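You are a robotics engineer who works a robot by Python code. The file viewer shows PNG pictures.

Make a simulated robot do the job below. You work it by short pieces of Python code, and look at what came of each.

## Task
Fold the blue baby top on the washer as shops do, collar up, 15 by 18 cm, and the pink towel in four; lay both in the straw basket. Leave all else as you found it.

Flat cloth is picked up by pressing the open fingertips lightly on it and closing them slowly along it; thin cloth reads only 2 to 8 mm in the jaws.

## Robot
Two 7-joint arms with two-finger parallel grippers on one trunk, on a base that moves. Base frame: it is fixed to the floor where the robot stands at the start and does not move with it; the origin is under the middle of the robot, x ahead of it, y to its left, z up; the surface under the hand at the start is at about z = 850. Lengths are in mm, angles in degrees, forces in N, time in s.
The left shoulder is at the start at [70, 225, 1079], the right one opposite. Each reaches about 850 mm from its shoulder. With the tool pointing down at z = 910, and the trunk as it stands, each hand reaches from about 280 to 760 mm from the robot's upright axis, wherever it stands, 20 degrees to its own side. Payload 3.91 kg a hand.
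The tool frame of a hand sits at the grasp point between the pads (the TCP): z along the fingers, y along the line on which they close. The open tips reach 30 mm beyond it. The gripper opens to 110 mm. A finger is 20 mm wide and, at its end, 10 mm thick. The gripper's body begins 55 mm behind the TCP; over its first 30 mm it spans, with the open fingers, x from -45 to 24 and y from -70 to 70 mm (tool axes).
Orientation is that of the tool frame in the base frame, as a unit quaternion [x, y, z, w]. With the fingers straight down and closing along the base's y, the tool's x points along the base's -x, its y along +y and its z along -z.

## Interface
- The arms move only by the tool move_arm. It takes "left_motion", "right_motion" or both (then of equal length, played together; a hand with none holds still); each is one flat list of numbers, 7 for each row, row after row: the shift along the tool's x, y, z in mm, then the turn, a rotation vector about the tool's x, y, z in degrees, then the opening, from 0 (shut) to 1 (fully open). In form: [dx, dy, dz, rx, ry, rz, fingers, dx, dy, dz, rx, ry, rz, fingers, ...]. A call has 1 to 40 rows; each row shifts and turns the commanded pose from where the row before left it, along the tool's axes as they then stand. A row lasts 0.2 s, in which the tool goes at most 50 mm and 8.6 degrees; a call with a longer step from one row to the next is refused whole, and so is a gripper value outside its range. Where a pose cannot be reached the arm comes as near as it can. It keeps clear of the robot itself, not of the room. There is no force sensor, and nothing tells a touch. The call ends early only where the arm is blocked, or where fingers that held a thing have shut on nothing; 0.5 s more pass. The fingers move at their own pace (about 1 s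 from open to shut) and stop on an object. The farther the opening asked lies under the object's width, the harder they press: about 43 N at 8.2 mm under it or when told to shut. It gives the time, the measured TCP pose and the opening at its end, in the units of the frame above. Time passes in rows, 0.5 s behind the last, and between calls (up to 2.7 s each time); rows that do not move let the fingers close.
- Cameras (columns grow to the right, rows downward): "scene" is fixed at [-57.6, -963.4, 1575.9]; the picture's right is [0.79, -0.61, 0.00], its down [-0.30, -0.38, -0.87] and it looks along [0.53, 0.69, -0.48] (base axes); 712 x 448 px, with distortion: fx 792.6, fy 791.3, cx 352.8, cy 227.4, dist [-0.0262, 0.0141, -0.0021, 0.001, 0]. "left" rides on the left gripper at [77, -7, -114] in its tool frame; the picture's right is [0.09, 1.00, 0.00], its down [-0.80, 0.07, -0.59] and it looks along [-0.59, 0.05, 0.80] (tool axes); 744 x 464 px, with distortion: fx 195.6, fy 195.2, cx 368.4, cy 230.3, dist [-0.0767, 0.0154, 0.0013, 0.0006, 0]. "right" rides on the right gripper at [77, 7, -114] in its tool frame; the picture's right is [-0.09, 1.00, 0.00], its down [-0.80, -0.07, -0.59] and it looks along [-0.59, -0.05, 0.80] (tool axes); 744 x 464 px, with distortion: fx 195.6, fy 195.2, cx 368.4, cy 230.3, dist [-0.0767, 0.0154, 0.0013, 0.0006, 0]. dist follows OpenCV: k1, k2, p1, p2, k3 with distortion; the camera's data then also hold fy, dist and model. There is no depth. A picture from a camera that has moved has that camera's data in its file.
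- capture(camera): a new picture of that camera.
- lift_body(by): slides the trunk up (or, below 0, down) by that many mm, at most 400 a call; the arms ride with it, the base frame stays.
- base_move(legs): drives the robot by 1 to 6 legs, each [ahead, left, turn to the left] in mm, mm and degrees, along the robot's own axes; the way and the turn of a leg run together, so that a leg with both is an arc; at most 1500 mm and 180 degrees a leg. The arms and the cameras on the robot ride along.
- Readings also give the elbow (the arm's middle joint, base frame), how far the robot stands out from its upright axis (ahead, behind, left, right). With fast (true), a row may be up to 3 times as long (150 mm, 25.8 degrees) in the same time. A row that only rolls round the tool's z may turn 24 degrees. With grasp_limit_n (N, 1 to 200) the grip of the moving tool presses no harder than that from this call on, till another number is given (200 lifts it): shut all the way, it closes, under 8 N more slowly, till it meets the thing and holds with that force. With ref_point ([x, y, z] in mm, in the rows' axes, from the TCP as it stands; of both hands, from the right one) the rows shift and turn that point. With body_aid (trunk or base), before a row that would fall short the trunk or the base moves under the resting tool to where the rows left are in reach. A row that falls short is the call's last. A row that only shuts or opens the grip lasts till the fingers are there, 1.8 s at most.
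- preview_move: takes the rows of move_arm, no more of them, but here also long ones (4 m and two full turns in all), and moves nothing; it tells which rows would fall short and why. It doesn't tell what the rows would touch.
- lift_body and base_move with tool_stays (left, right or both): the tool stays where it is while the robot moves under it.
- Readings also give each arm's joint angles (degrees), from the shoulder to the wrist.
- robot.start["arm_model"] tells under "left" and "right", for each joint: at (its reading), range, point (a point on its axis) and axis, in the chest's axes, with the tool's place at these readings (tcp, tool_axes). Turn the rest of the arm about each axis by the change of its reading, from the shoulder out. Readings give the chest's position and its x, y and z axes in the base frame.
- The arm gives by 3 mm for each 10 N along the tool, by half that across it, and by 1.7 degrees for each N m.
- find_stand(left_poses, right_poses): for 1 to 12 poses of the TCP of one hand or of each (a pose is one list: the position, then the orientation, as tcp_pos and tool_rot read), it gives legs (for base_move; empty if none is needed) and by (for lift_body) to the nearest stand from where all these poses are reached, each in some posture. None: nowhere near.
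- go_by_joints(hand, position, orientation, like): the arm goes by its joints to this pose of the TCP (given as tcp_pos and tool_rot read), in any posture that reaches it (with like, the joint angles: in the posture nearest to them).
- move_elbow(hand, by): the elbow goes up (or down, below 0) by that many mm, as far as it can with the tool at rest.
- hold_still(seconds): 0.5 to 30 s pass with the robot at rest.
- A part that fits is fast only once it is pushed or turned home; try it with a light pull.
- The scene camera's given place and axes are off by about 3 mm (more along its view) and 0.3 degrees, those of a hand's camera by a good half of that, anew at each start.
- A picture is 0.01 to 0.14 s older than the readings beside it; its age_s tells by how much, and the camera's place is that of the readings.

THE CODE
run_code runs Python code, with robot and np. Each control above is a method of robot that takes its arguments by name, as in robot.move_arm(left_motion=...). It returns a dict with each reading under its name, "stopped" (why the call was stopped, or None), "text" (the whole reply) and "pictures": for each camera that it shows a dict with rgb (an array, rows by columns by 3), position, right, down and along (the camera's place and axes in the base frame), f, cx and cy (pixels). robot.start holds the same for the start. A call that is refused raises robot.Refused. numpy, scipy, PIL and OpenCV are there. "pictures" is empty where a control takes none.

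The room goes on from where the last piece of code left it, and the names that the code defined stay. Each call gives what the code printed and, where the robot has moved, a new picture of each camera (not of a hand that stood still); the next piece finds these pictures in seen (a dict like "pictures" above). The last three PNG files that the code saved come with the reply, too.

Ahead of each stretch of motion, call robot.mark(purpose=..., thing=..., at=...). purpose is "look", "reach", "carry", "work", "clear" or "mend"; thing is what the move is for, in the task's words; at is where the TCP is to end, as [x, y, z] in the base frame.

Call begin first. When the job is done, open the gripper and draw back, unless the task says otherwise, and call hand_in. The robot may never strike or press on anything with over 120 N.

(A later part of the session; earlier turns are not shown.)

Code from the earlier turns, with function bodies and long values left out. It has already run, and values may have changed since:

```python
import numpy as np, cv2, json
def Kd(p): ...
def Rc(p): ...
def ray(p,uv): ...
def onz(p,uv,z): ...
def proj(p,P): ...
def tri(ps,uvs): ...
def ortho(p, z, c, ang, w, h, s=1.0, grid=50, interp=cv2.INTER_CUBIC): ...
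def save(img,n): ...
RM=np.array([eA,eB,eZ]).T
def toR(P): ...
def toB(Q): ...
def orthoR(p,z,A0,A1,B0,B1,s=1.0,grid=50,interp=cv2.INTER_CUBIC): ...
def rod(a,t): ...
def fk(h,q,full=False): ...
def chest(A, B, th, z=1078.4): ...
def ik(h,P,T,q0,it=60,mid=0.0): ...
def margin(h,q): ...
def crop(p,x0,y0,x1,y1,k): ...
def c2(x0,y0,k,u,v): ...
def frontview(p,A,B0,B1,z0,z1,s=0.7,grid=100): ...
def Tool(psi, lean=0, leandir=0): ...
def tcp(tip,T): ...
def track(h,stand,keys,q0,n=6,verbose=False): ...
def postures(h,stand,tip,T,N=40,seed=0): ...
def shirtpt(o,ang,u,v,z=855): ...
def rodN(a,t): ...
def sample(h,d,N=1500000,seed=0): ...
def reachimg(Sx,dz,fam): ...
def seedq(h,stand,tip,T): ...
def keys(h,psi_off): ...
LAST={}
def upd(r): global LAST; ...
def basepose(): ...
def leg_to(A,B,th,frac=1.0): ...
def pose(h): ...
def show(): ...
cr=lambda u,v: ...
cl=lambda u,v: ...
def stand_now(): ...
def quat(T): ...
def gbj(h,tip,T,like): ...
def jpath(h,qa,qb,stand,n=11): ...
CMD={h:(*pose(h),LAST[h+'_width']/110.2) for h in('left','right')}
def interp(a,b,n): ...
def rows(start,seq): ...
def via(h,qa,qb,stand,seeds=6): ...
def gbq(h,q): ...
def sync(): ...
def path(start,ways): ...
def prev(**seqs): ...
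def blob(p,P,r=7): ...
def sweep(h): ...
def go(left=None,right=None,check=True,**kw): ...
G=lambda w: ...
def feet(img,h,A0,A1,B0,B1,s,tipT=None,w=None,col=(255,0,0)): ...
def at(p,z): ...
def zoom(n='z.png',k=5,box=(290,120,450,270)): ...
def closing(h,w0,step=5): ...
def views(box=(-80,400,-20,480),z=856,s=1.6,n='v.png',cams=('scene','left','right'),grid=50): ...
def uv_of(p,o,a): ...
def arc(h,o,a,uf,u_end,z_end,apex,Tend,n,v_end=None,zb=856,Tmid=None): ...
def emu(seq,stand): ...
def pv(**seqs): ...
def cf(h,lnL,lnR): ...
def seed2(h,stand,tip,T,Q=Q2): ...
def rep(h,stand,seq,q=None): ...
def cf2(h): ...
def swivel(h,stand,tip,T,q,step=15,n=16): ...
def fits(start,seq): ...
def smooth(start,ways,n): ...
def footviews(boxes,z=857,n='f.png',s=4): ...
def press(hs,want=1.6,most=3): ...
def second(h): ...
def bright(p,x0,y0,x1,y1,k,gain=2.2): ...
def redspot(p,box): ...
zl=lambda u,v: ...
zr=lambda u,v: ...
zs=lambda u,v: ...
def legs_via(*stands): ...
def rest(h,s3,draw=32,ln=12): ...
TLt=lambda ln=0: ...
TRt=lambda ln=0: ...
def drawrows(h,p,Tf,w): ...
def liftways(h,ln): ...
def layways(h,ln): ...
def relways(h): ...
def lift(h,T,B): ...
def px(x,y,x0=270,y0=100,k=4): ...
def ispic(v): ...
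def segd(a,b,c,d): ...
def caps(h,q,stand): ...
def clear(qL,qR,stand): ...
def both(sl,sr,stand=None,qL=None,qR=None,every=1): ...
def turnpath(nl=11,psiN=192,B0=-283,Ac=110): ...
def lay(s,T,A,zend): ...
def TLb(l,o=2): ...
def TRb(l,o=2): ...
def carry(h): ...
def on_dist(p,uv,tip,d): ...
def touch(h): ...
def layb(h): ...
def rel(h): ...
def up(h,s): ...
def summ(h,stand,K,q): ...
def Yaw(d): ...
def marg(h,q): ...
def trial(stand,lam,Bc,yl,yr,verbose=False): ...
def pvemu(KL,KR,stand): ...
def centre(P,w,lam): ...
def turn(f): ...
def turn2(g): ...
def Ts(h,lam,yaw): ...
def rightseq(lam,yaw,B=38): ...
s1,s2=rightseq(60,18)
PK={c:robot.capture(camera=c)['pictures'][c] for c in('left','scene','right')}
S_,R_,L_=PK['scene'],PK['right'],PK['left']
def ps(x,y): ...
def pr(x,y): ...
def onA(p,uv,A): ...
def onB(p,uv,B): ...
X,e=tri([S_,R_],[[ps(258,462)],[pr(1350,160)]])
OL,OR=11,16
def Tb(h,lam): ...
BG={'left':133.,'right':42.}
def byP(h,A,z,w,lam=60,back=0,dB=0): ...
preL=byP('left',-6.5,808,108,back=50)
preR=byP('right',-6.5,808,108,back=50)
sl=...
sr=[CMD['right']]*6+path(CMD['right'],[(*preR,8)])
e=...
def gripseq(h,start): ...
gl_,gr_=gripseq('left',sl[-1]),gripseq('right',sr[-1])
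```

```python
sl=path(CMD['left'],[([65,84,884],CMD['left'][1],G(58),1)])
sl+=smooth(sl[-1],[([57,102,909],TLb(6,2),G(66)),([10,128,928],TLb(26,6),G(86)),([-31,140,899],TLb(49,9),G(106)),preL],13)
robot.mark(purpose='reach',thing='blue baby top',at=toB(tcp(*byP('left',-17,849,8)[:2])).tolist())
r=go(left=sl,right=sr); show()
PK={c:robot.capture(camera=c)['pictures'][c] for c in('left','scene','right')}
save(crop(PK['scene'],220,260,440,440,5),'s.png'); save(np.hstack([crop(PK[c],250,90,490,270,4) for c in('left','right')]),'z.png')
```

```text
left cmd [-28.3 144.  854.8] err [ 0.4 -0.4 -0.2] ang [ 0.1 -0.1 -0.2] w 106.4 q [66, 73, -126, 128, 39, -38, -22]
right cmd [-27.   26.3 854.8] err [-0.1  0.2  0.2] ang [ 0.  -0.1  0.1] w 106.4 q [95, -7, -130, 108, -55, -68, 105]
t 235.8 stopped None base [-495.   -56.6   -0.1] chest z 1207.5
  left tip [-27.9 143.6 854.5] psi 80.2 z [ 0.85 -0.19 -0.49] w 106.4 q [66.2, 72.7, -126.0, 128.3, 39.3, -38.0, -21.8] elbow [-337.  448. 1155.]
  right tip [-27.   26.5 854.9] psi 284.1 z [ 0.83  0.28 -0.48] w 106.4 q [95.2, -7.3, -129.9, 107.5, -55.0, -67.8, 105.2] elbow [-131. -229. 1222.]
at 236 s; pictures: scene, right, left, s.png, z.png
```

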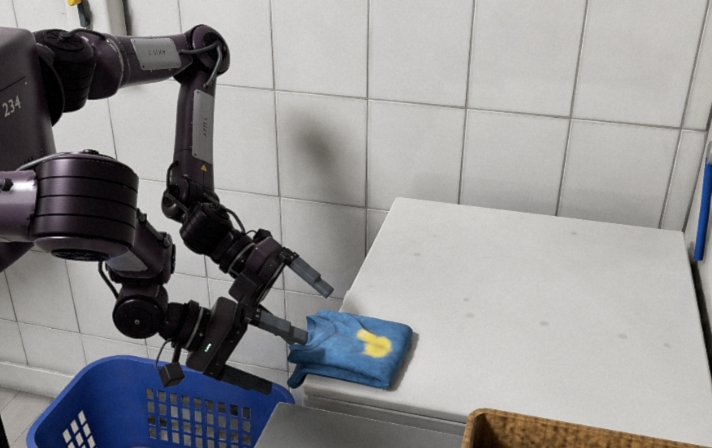

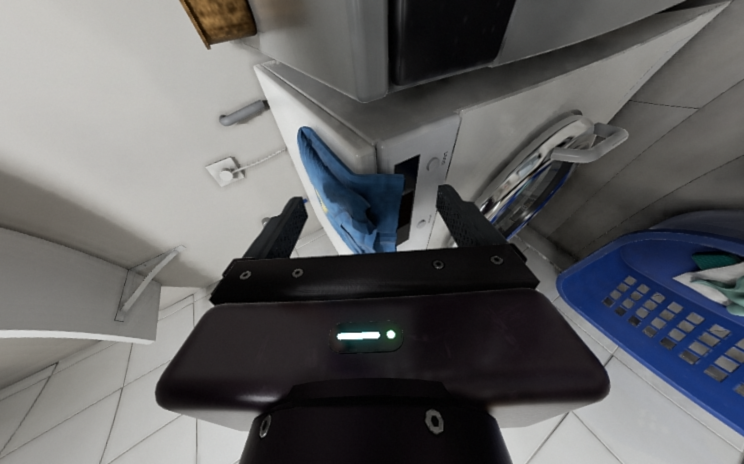

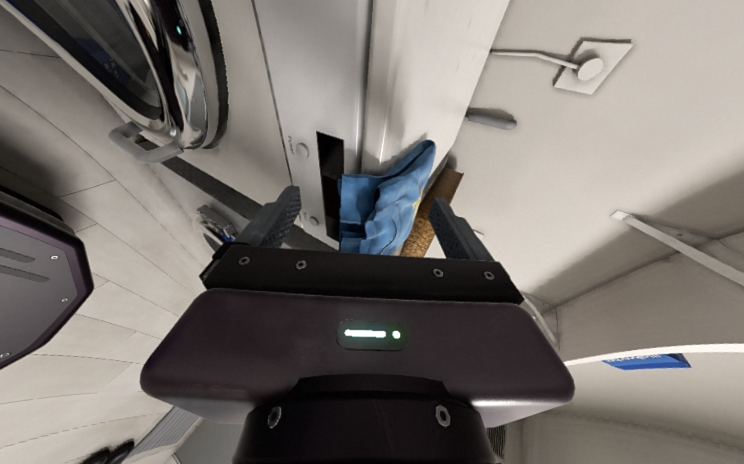

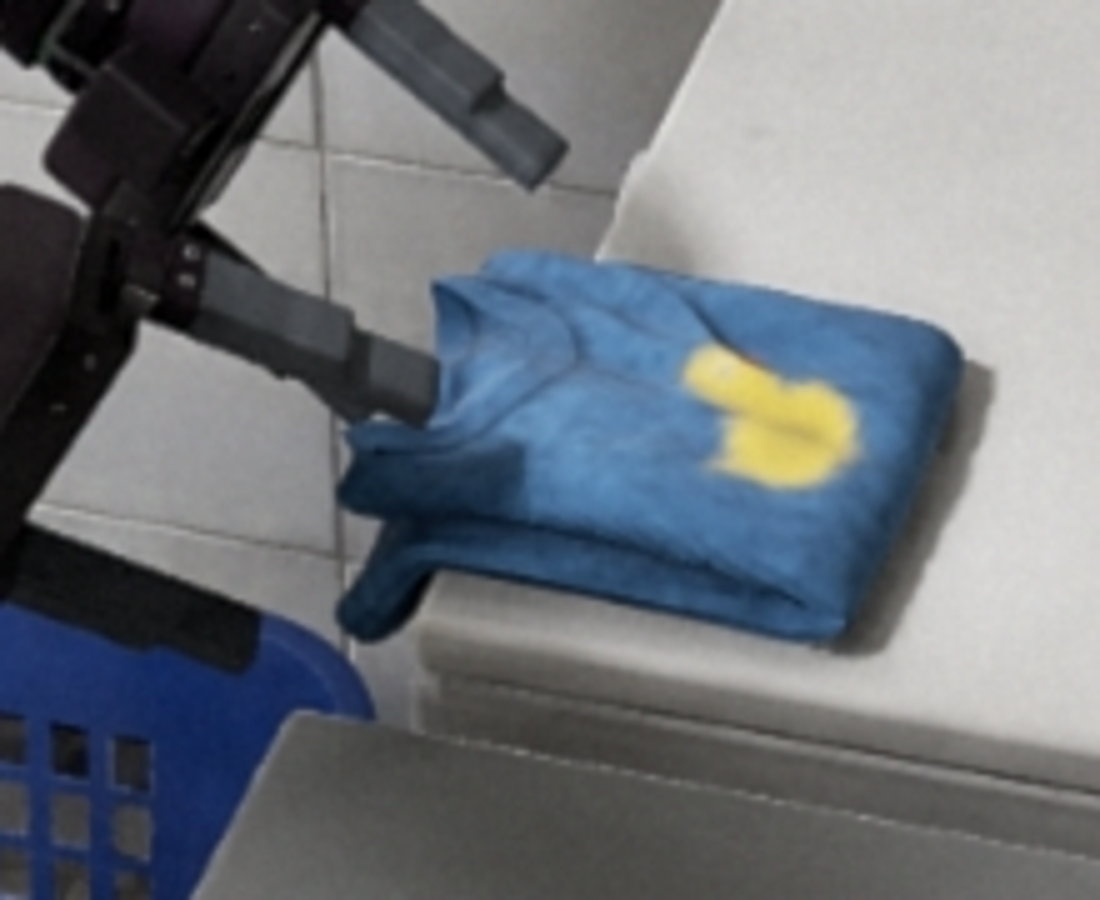

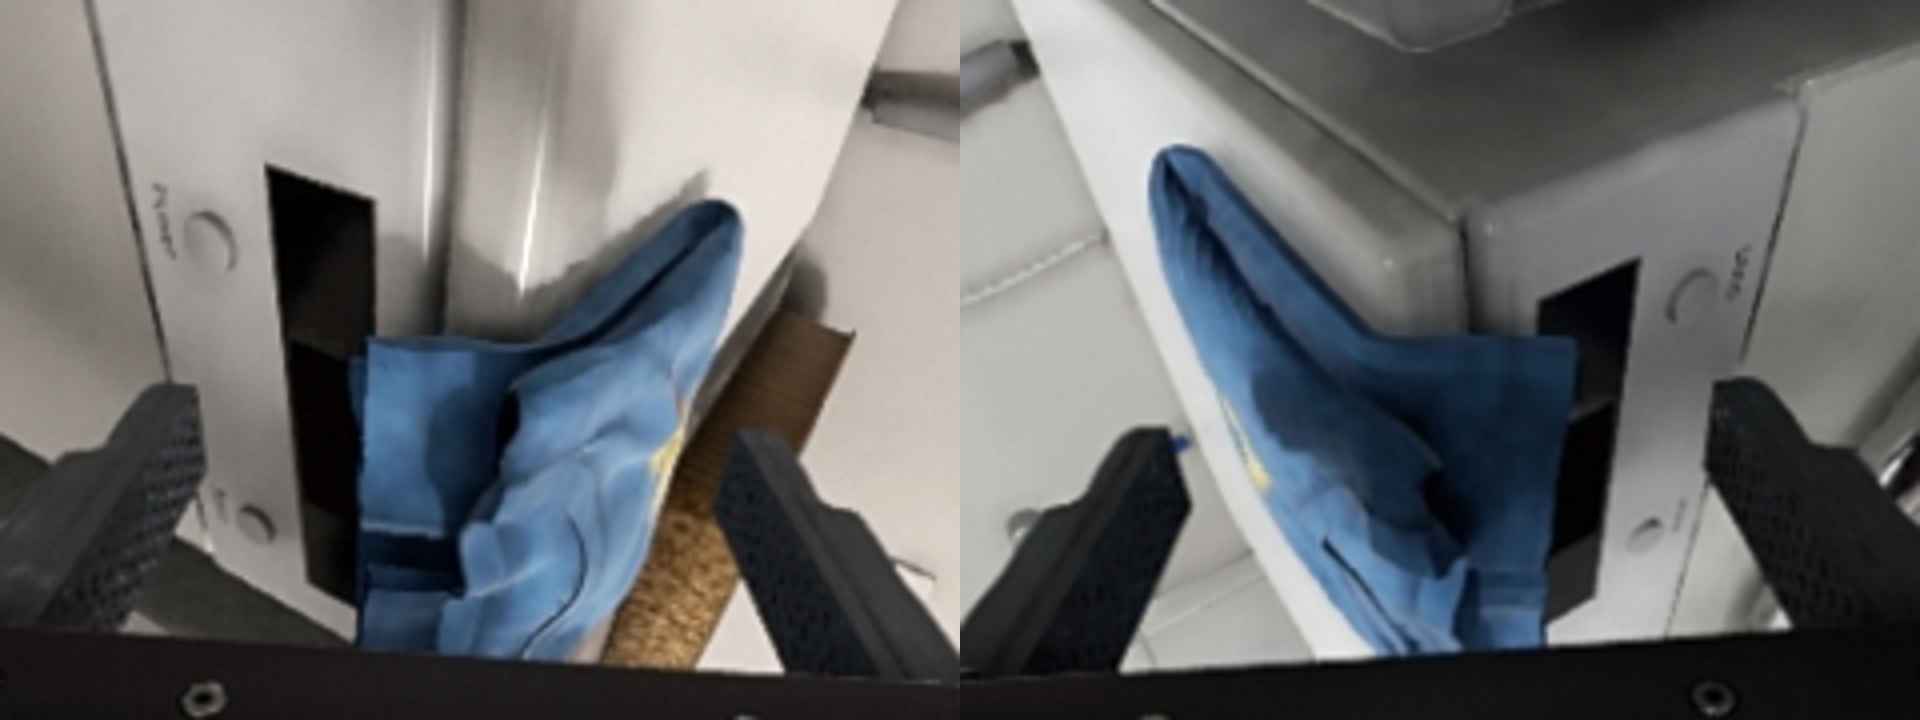

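```python
S_,R_,L_=PK['scene'],PK['right'],PK['left']
def pl(x,y): return (250+x/4-0.5,90+y/4-0.5)
def pr(x,y): return (250+(x-960)/4-0.5,90+y/4-0.5)
def ps(x,y): return (220+x/5-0.5,260+y/5-0.5)
def T2(nm,cams,uvs):
    X,e=tri(cams,[[u] for u in uvs]); print(nm,toR(X).round(1),e)
T2('power btn',[L_,R_],[pl(210,242),pr(1645,533)])
T2('start btn',[L_,R_],[pl(257,522),pr(1690,297)])
T2('display LL',[L_,R_],[pl(265,165),pr(1592,597)])
T2('display RL',[L_,R_],[pl(307,580),pr(1641,259)])
T2('flap edge L',[L_,R_],[pl(362,530),pr(1543,622)])
T2('flap edge R',[L_,R_],[pl(368,575),pr(1545,580)])
T2('hem right',[S_,R_],[ps(350,630),pr(1575,340)])
print('hem left',[onB(L_,pl(368,340),b) for b in (148,153,158)],[onB(L_,pl(351,360),b) for b in (146,150)])
print('hem right',[onB(R_,pr(1578,342),b) for b in (12,16,20)])
print('lid corner',onB(R_,pr(1385,260),3),onA(R_,pr(1385,260),3))
print('sh left',[onB(L_,pl(513,383),b) for b in (145,150)],'sh right',[onB(R_,pr(1443,470),b) for b in (28,34)])
```

```text
power btn [ -1.  149.1 755.8] [0.1, 0.1]
start btn [ -1.   43.8 756.4] [0.2, 0.2]
display LL [ -0.5 174.7 778.3] [0.1, 0.1]
display RL [ -0.3  24.6 776.8] [0.5, 0.5]
flap edge L [-32.7 108.2 828.5] [0.3, 0.3]
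flap edge R [-31.   89.3 827.9] [0.9, 0.9]
hem right [-28.5  17.  823.4] [4.9, 4.9]
hem left [array([-13., 148., 817.]), array([-19.4, 153. , 821.8]), array([-25.9, 158. , 826.6])] [array([-19.6, 146. , 817. ]), array([-24.4, 150. , 820.8])]
hem right [array([-31.1,  12. , 821.1]), array([-27. ,  16. , 817.7]), array([-23. ,  20. , 814.2])]
lid corner [  7.2   3.  843.7] [  3.    0.3 845.6]
sh left [array([ -3.4, 145. , 850.6]), array([-10.1, 150. , 853.7])] sh right [array([-32. ,  28. , 855.3]), array([-26.8,  34. , 852.7])]
at 236 s; pictures: none, as the robot has not moved
```

```python
def gripseq(h):
    s=path(CMD[h],[(*byP(h,-22,803,108),1),(*byP(h,-7.5,803,108),2)])
    s+=path(s[-1],[(*byP(h,-7.5,808,104),1),(*byP(h,-13.5,817,92),2),(*byP(h,-18.5,831,72),2),(*byP(h,-18,847,48),3)])
    return s
r=go(left=gripseq('left'),right=gripseq('right'))
PK={c:robot.capture(camera=c)['pictures'][c] for c in('left','scene','right')}
save(crop(PK['scene'],220,260,440,440,5),'s.png'); save(np.hstack([crop(PK[c],270,100,470,260,5) for c in('left','right')]),'z.png')
```

```text
left cmd [ -6.  133.  867.8] err [ 0.2 -0.4  0.2] ang [-0.2  0.  -0.1] w 47.9 q [69, 71, -122, 128, 32, -41, -16]
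right cmd [ -6.   42.  867.8] err [-0.2  0.3  0.3] ang [0.1 0.  0.1] w 47.6 q [94, -3, -126, 105, -48, -66, 92]
at 238 s; pictures: scene, right, left, s.png, z.png
```

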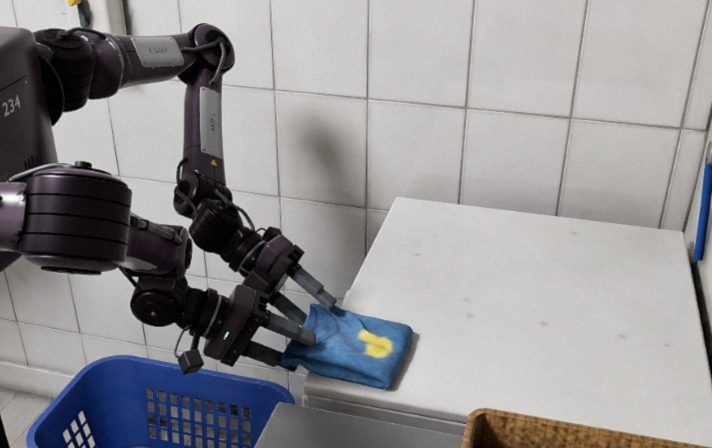

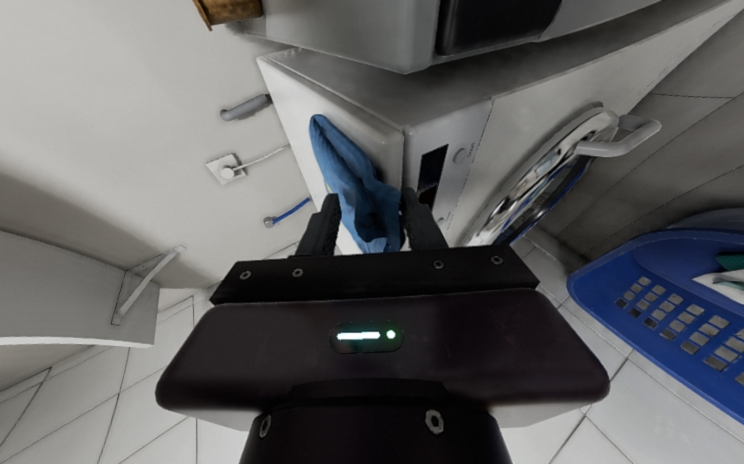

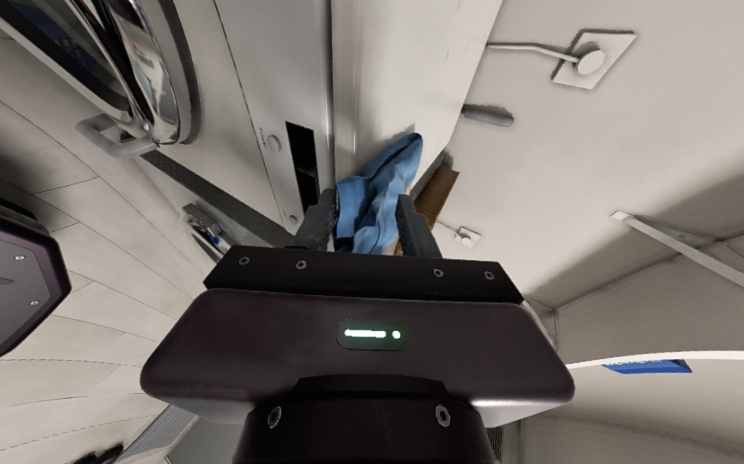

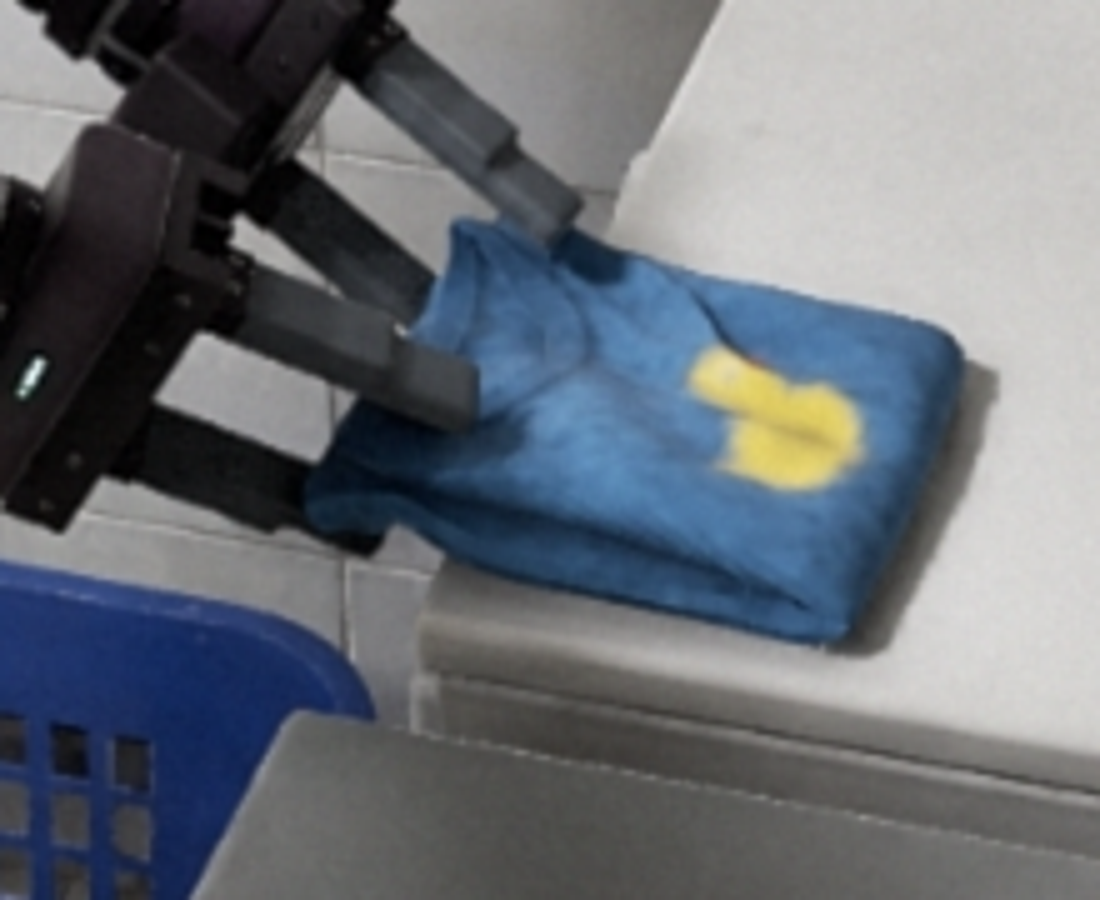

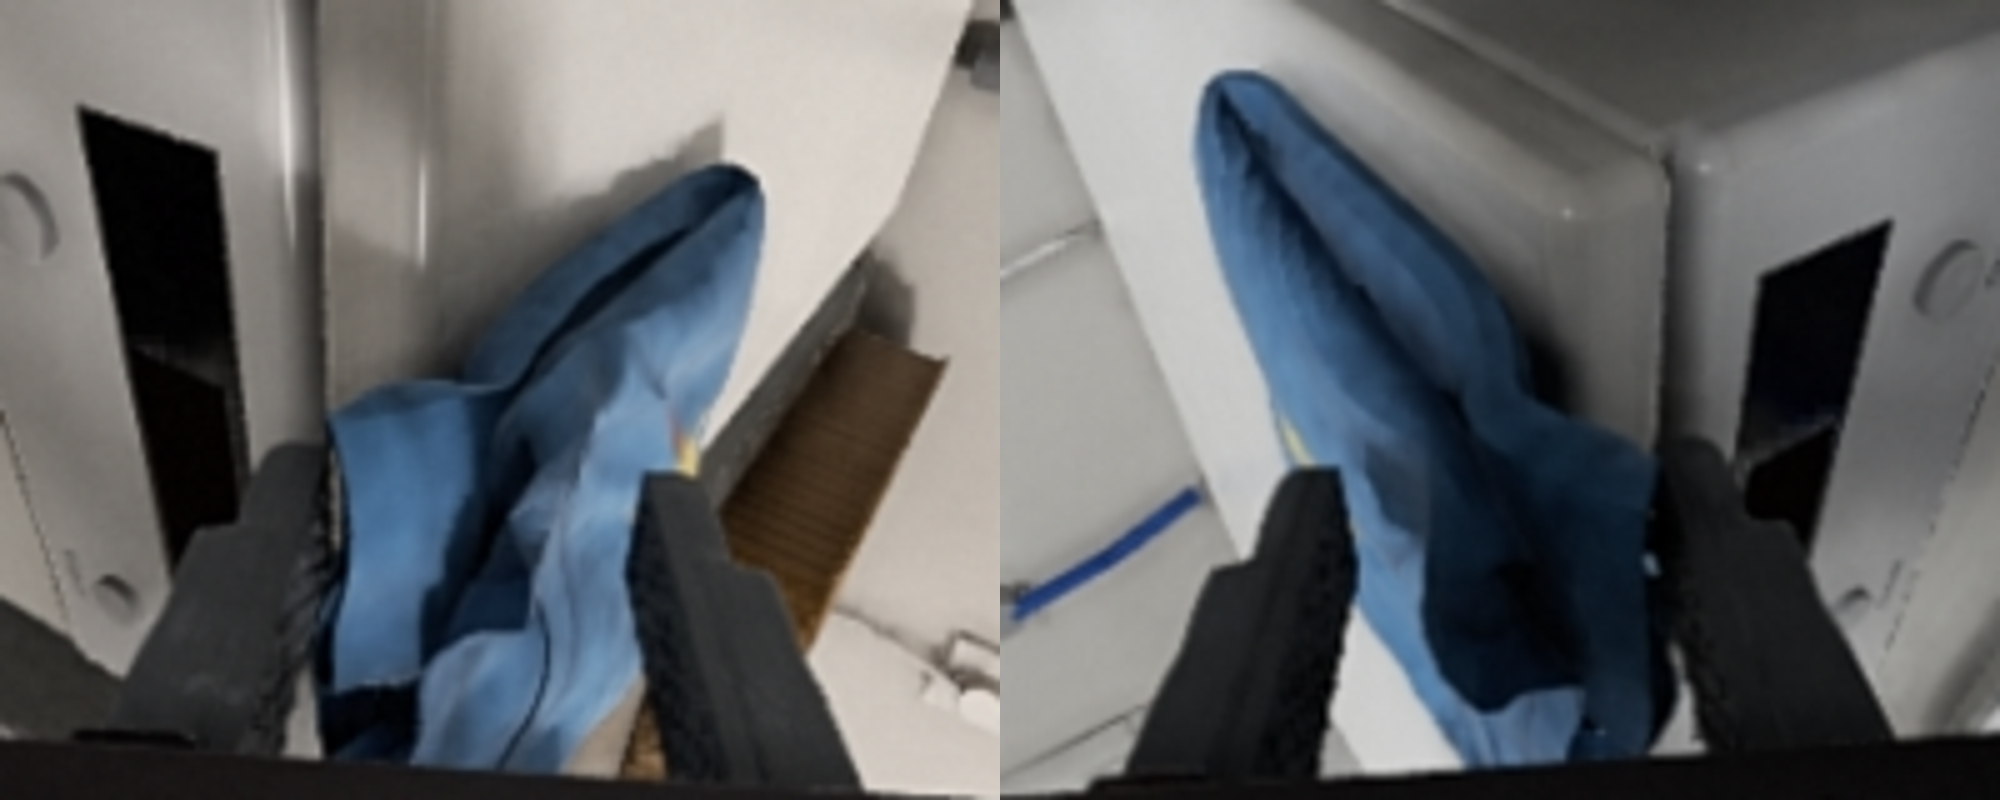

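```python
S_,R_,L_=PK['scene'],PK['right'],PK['left']
def overlay(h,p,box,k):
    im=crop(p,*box,k).copy(); tip,T=pose(h); w=LAST[h+'_width']; e=T[:,1]*np.sign(T[2,1]); P=tip-e*w/2
    for d in (0,10,20,30,40):
        for base,col in ((P,(255,255,0)),(P+e*w,(255,0,0))):
            uv=proj(p,toB([base-d*T[:,2]+10*T[:,0],base-d*T[:,2]-10*T[:,0]])); uv=((uv-[box[0],box[1]]+0.5)*k).round().astype(int)
            cv2.line(im,tuple(uv[0]),tuple(uv[1]),col,1); cv2.putText(im,str(d),tuple(uv[0]+[-22,0]),0,0.45,col,1)
    return im
def gam(im,g=0.6): return (255*(im/255.)**g).astype('u1')
save(np.hstack([gam(overlay('left',L_,(315,160,415,260),9)),gam(overlay('right',R_,(325,160,425,260),9))]),'z.png')
def pl(x,y): return (270+x/5-0.5,100+y/5-0.5)
def pr(x,y): return (270+(x-1000)/5-0.5,100+y/5-0.5)
T2('flap L',[L_,R_],[pl(336,690),pr(1660,770)])
save(gam(overlay('right',S_,(255,310,335,385),12)),'s.png')
```

```text
flap L [-33.3 102.6 852.7] [2.4, 2.4]
at 238 s; pictures: z.png, s.png
```

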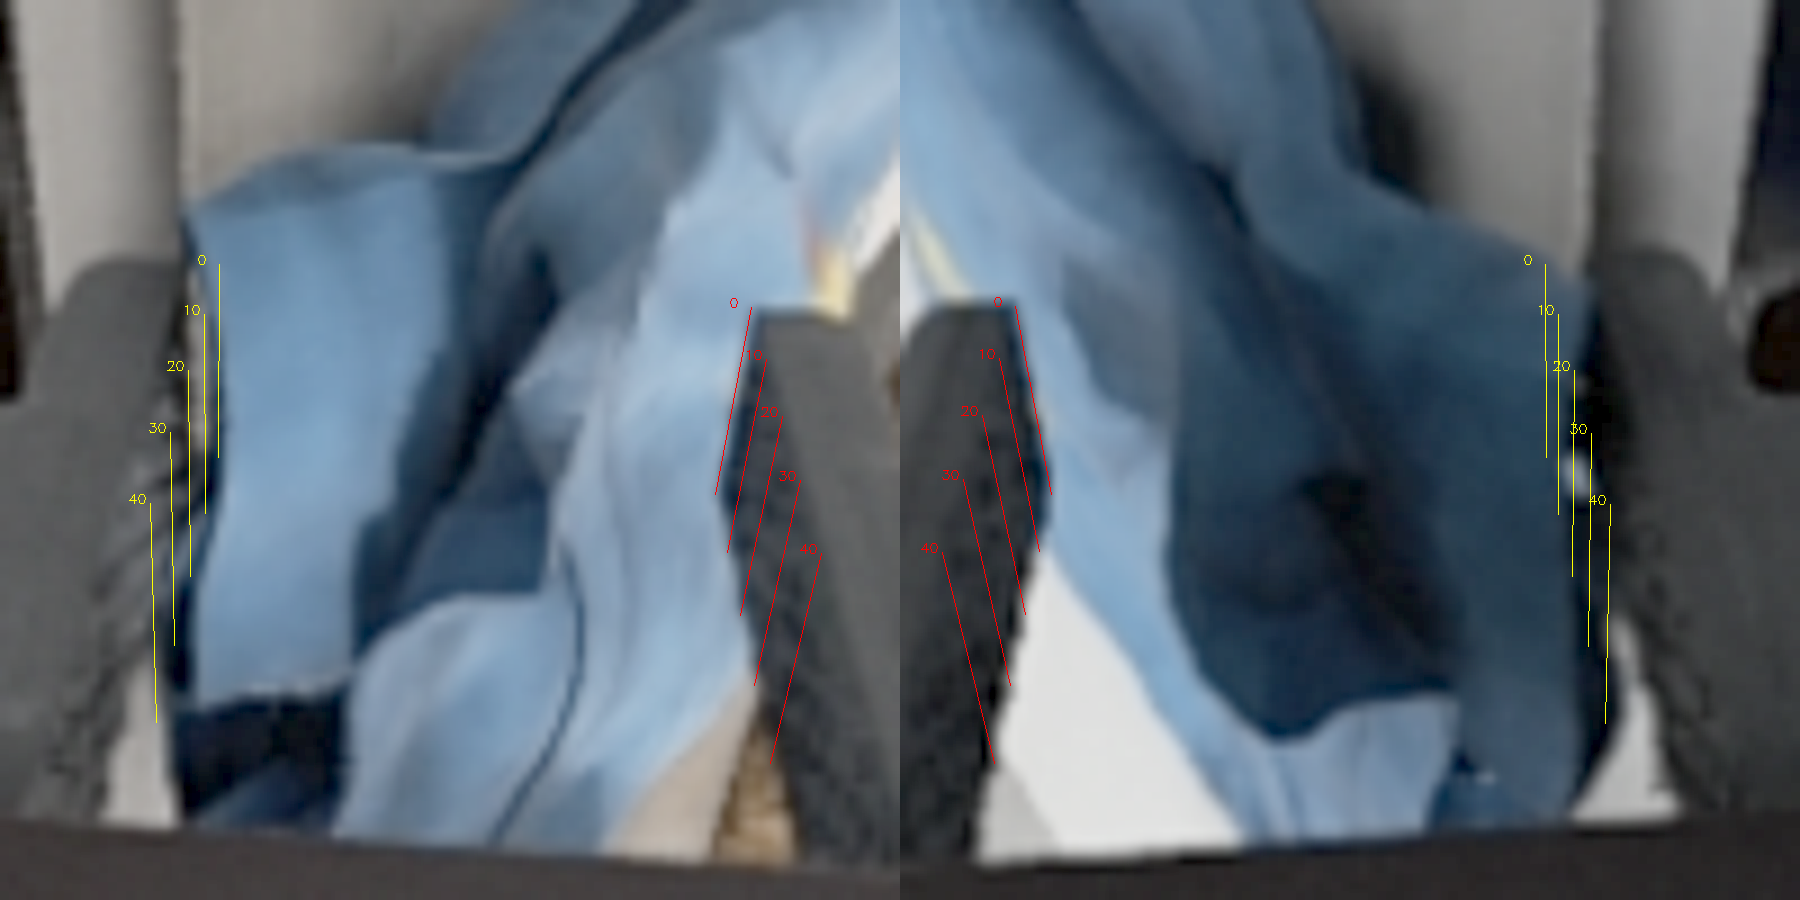

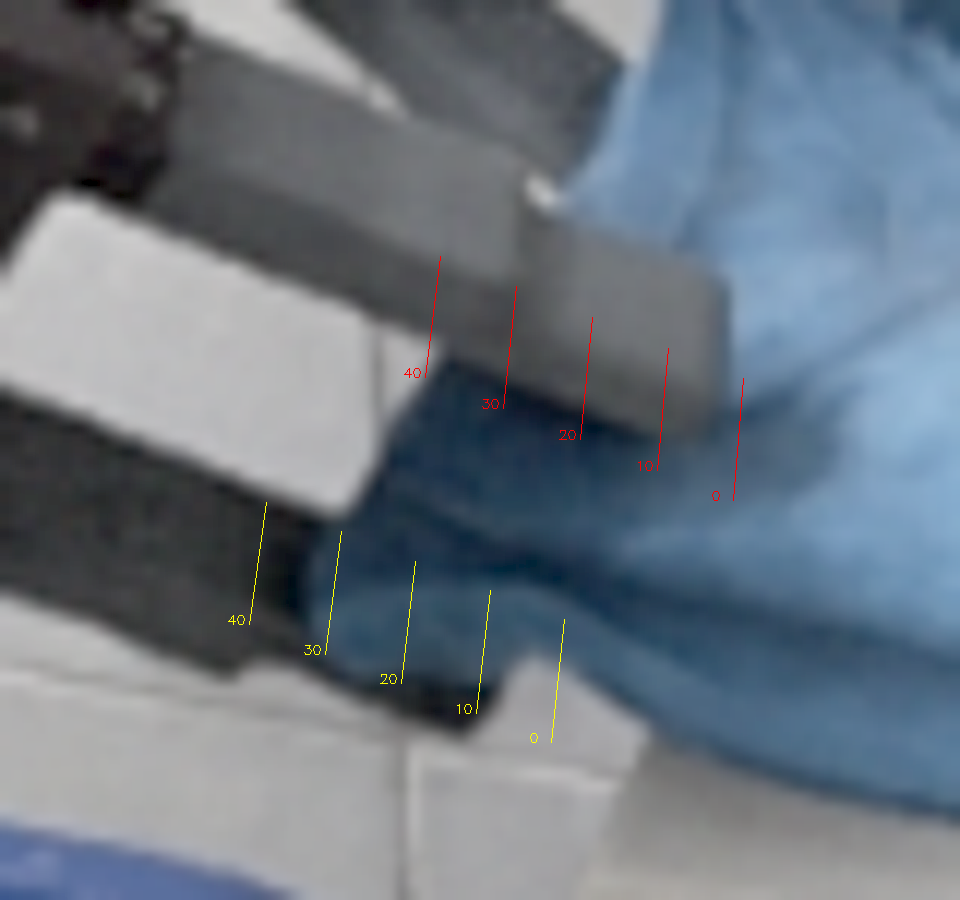

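```python
def cl(h):
    s=path(CMD[h],[(*byP(h,-20.5,853,44),1),(*byP(h,-20.5,855,10),6)])
    c=byP(h,-20.5,855,8)
    return s+[(c[0],c[1],0),(c[0],c[1],0)]
r=go(left=cl('left'),right=cl('right'))
PK={c:robot.capture(camera=c)['pictures'][c] for c in('left','scene','right')}
save(gam(crop(PK['scene'],240,280,430,410,6),0.75),'s.png'); save(np.hstack([gam(crop(PK[c],300,110,450,260,6),0.7) for c in('left','right')]),'z.png')
```

```text
left cmd [-18.5 133.  858.5] err [ 0.3 -0.9  1.4] ang [ 0.  -0.1 -0.3] w 6.1 q [66, 71, -124, 128, 37, -40, -20]
right cmd [-18.5  42.  858.5] err [-0.9  0.2  0.3] ang [-0.2 -0.1  0.4] w 7.5 q [91, -3, -126, 105, -49, -69, 92]
at 241 s; pictures: scene, right, left, s.png, z.png
```

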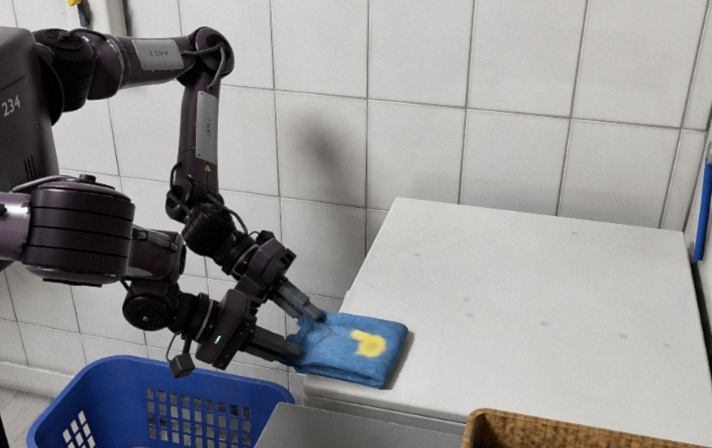

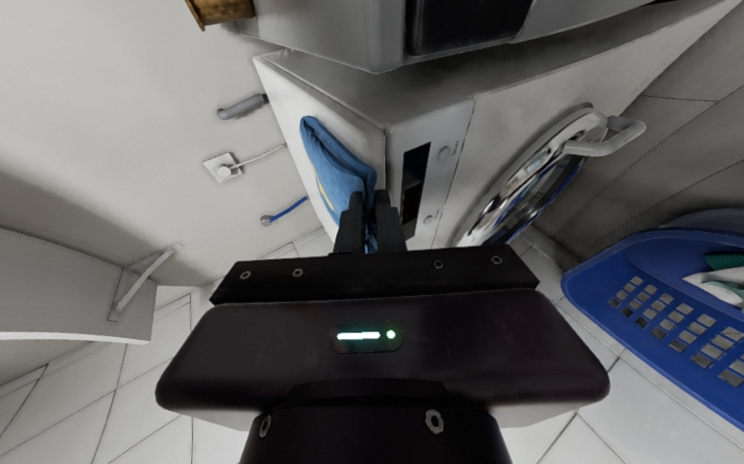

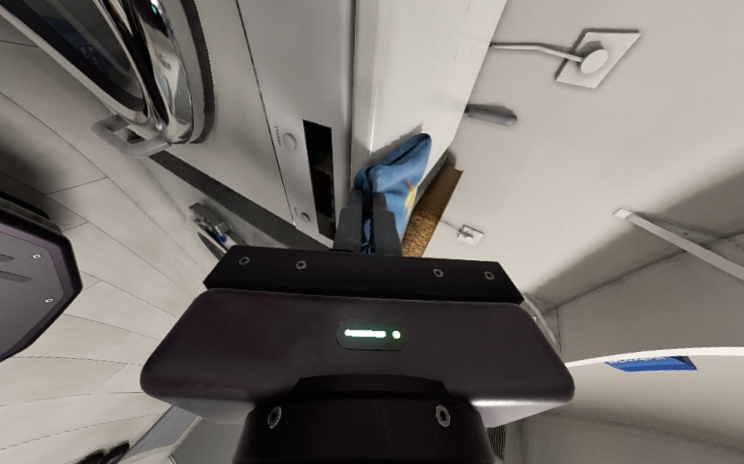

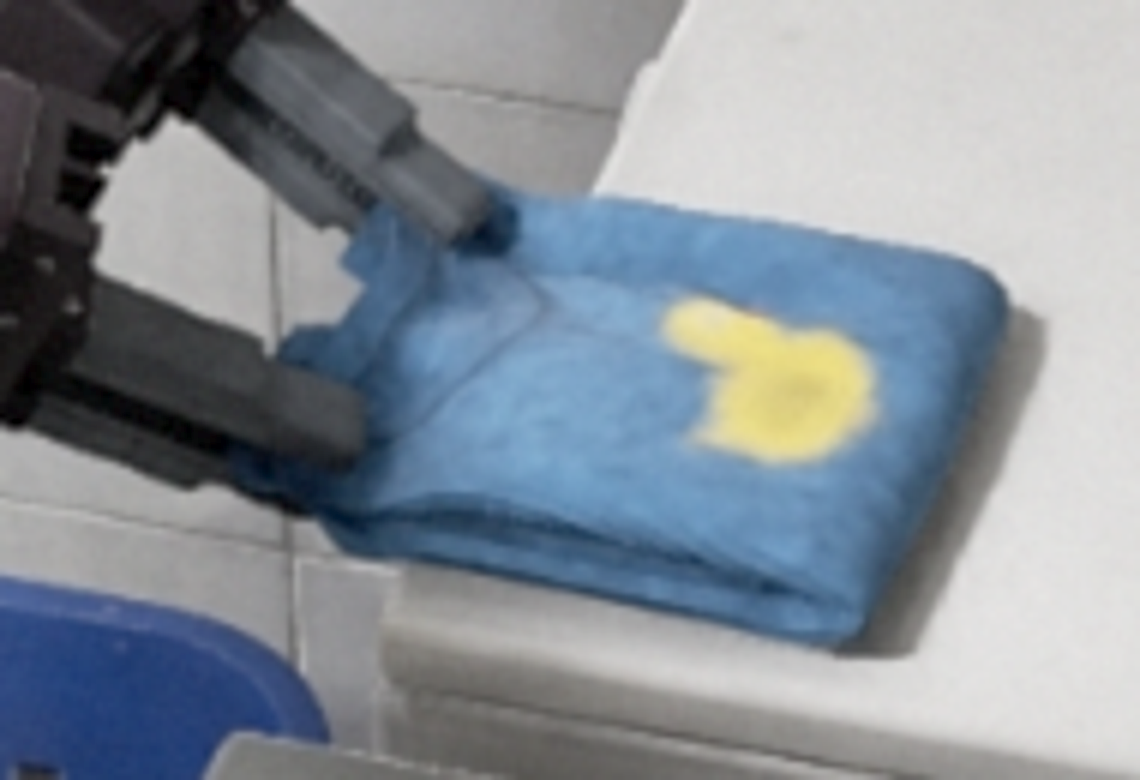

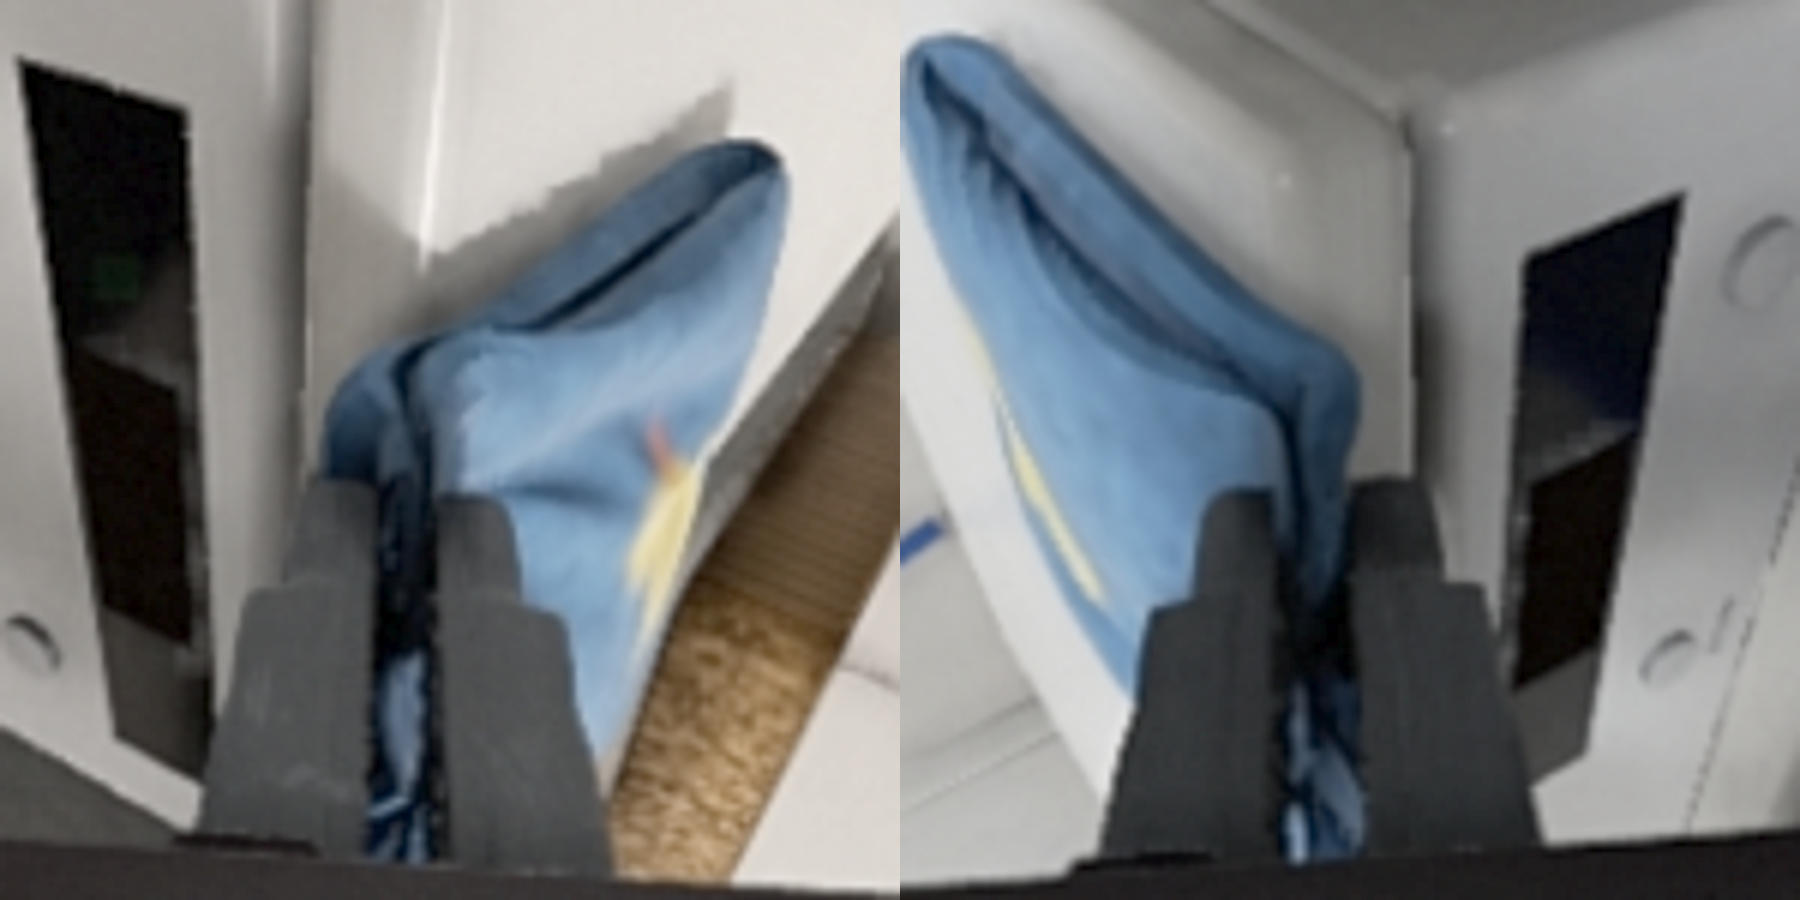

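```python
HS=45.2
def pair(ways,n):
    out={}
    for h,sg in (('left',1),('right',-1)):
        out[h]=smooth(CMD[h],[([A,B+sg*HS,z],Tb(h,lam),0) for A,B,z,lam in ways],n)
    m=max(len(v) for v in out.values())
    if min(len(v) for v in out.values())<m: return pair(ways,m)
    return out
up=pair([(-10,87.5,885,60),(40,86,955,57),(92,80,1020,52),(112,30,1075,49),(118,-65,1100,48)],18)
print(len(up['left']),pv(**up))
both(up['left'],up['right'],every=2)
```

```text
18 every row is in reach
0 [-15 133 872] [-15  42 872] [  49   74 -102  129   30  -40  -21] 0.0 [  87    5 -121  107  -39  -71   74] 0.0 (55, 'grip', 'grip')
2 [ -1 132 902] [ -1  42 902] [ 40  76 -83 132  16 -43 -15] 0.0 [  82   13 -111  109  -34  -71   57] 0.0 (47, 'grip', 'grip')
4 [ 24 132 935] [ 24  41 935] [ 42  76 -70 132  -5 -44   0] 0.0 [ 75  18 -97 109 -37 -68  45] 0.0 (43, 'grip', 'grip')
6 [ 55 130 973] [ 55  40 973] [ 48  72 -60 128 -30 -42  16] 0.0 [ 68  19 -80 106 -46 -66  38] 0.0 (53, 'grip', 'grip')
8 [  87  127 1012] [  87   36 1012] [ 57  64 -55 122 -51 -38  27] 0.0 [ 64  15 -64 100 -60 -63  36] 0.0 (50, 'grip', 'grip')
10 [ 105  106 1052] [ 105   15 1052] [ 73  57 -62 116 -63 -34  38] 0.0 [ 73  16 -63  97 -71 -54  47] 0.0 (50, 'grip', 'grip')
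12 [ 113   68 1079] [ 113  -23 1079] [ 92  50 -78 112 -66 -29  49] 0.0 [ 92  25 -80 100 -67 -35  58] 0.0 (54, 'grip', 'grip')
14 [ 116   30 1093] [ 116  -60 1093] [103  42 -88 109 -65 -26  57] 0.0 [101  32 -87 104 -63 -27  60] 0.0 (47, 'grip', 'grip')
16 [ 118   -5 1099] [ 118  -95 1099] [108  35 -94 106 -65 -24  63] 0.0 [103  38 -89 106 -61 -24  57] 0.0 (52, 'grip', 'grip')
17 [ 118  -20 1100] [ 118 -110 1100] [110  32 -95 105 -65 -24  65] 0.0 [103  40 -89 107 -60 -23  56] 0.0 (44, 'grip', 'grip')
at 241 s; pictures: scene
```

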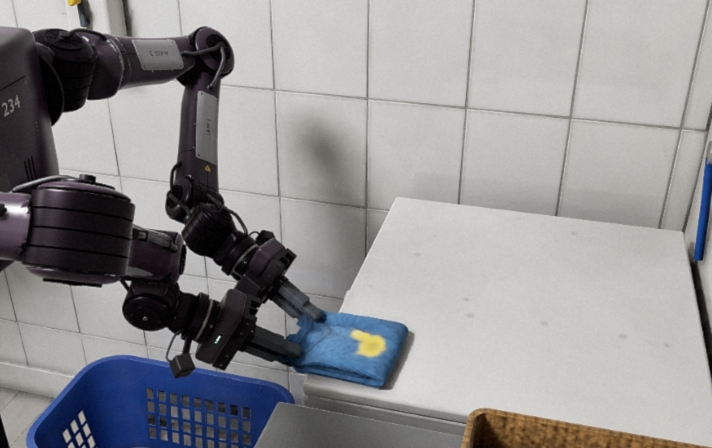

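```python
robot.mark(purpose='carry',thing='blue baby top',at=toB(tcp([370,-167,886],Tb('left',30))).tolist())
r=go(**up); show()
PK={c:robot.capture(camera=c)['pictures'][c] for c in('left','scene','right')}
save(gam(crop(PK['scene'],300,200,520,448,4),0.75),'s.png'); save(np.hstack([gam(crop(PK[c],250,90,490,270,4),0.7) for c in('left','right')]),'z.png')
```

```text
left cmd [ 118.   -19.8 1100. ] err [-0.7 -1.2  0.5] ang [-0.2 -0.1 -0.3] w 6.1 q [106, 33, -90, 106, -68, -26, 64]
right cmd [ 118.  -110.2 1100. ] err [-0.3 -0.5  0.7] ang [ 0.2 -0.3  0.3] w 7.5 q [120, 39, -108, 110, -51, -17, 64]
t 245.7 stopped None base [-495.   -56.6   -0.1] chest z 1207.5
  left tip [ 117.3  -21.  1100.5] psi 81.5 z [ 0.73 -0.2  -0.66] w 6.1 q [106.5, 33.4, -90.2, 106.0, -67.5, -25.7, 64.1] elbow [-177.  315. 1282.]
  right tip [ 117.7 -110.7 1100.7] psi 282.4 z [ 0.72  0.28 -0.64] w 7.5 q [119.9, 38.8, -107.9, 110.5, -50.8, -17.2, 63.6] elbow [-210. -456. 1325.]
at 247 s; pictures: scene, right, left, s.png, z.png
```

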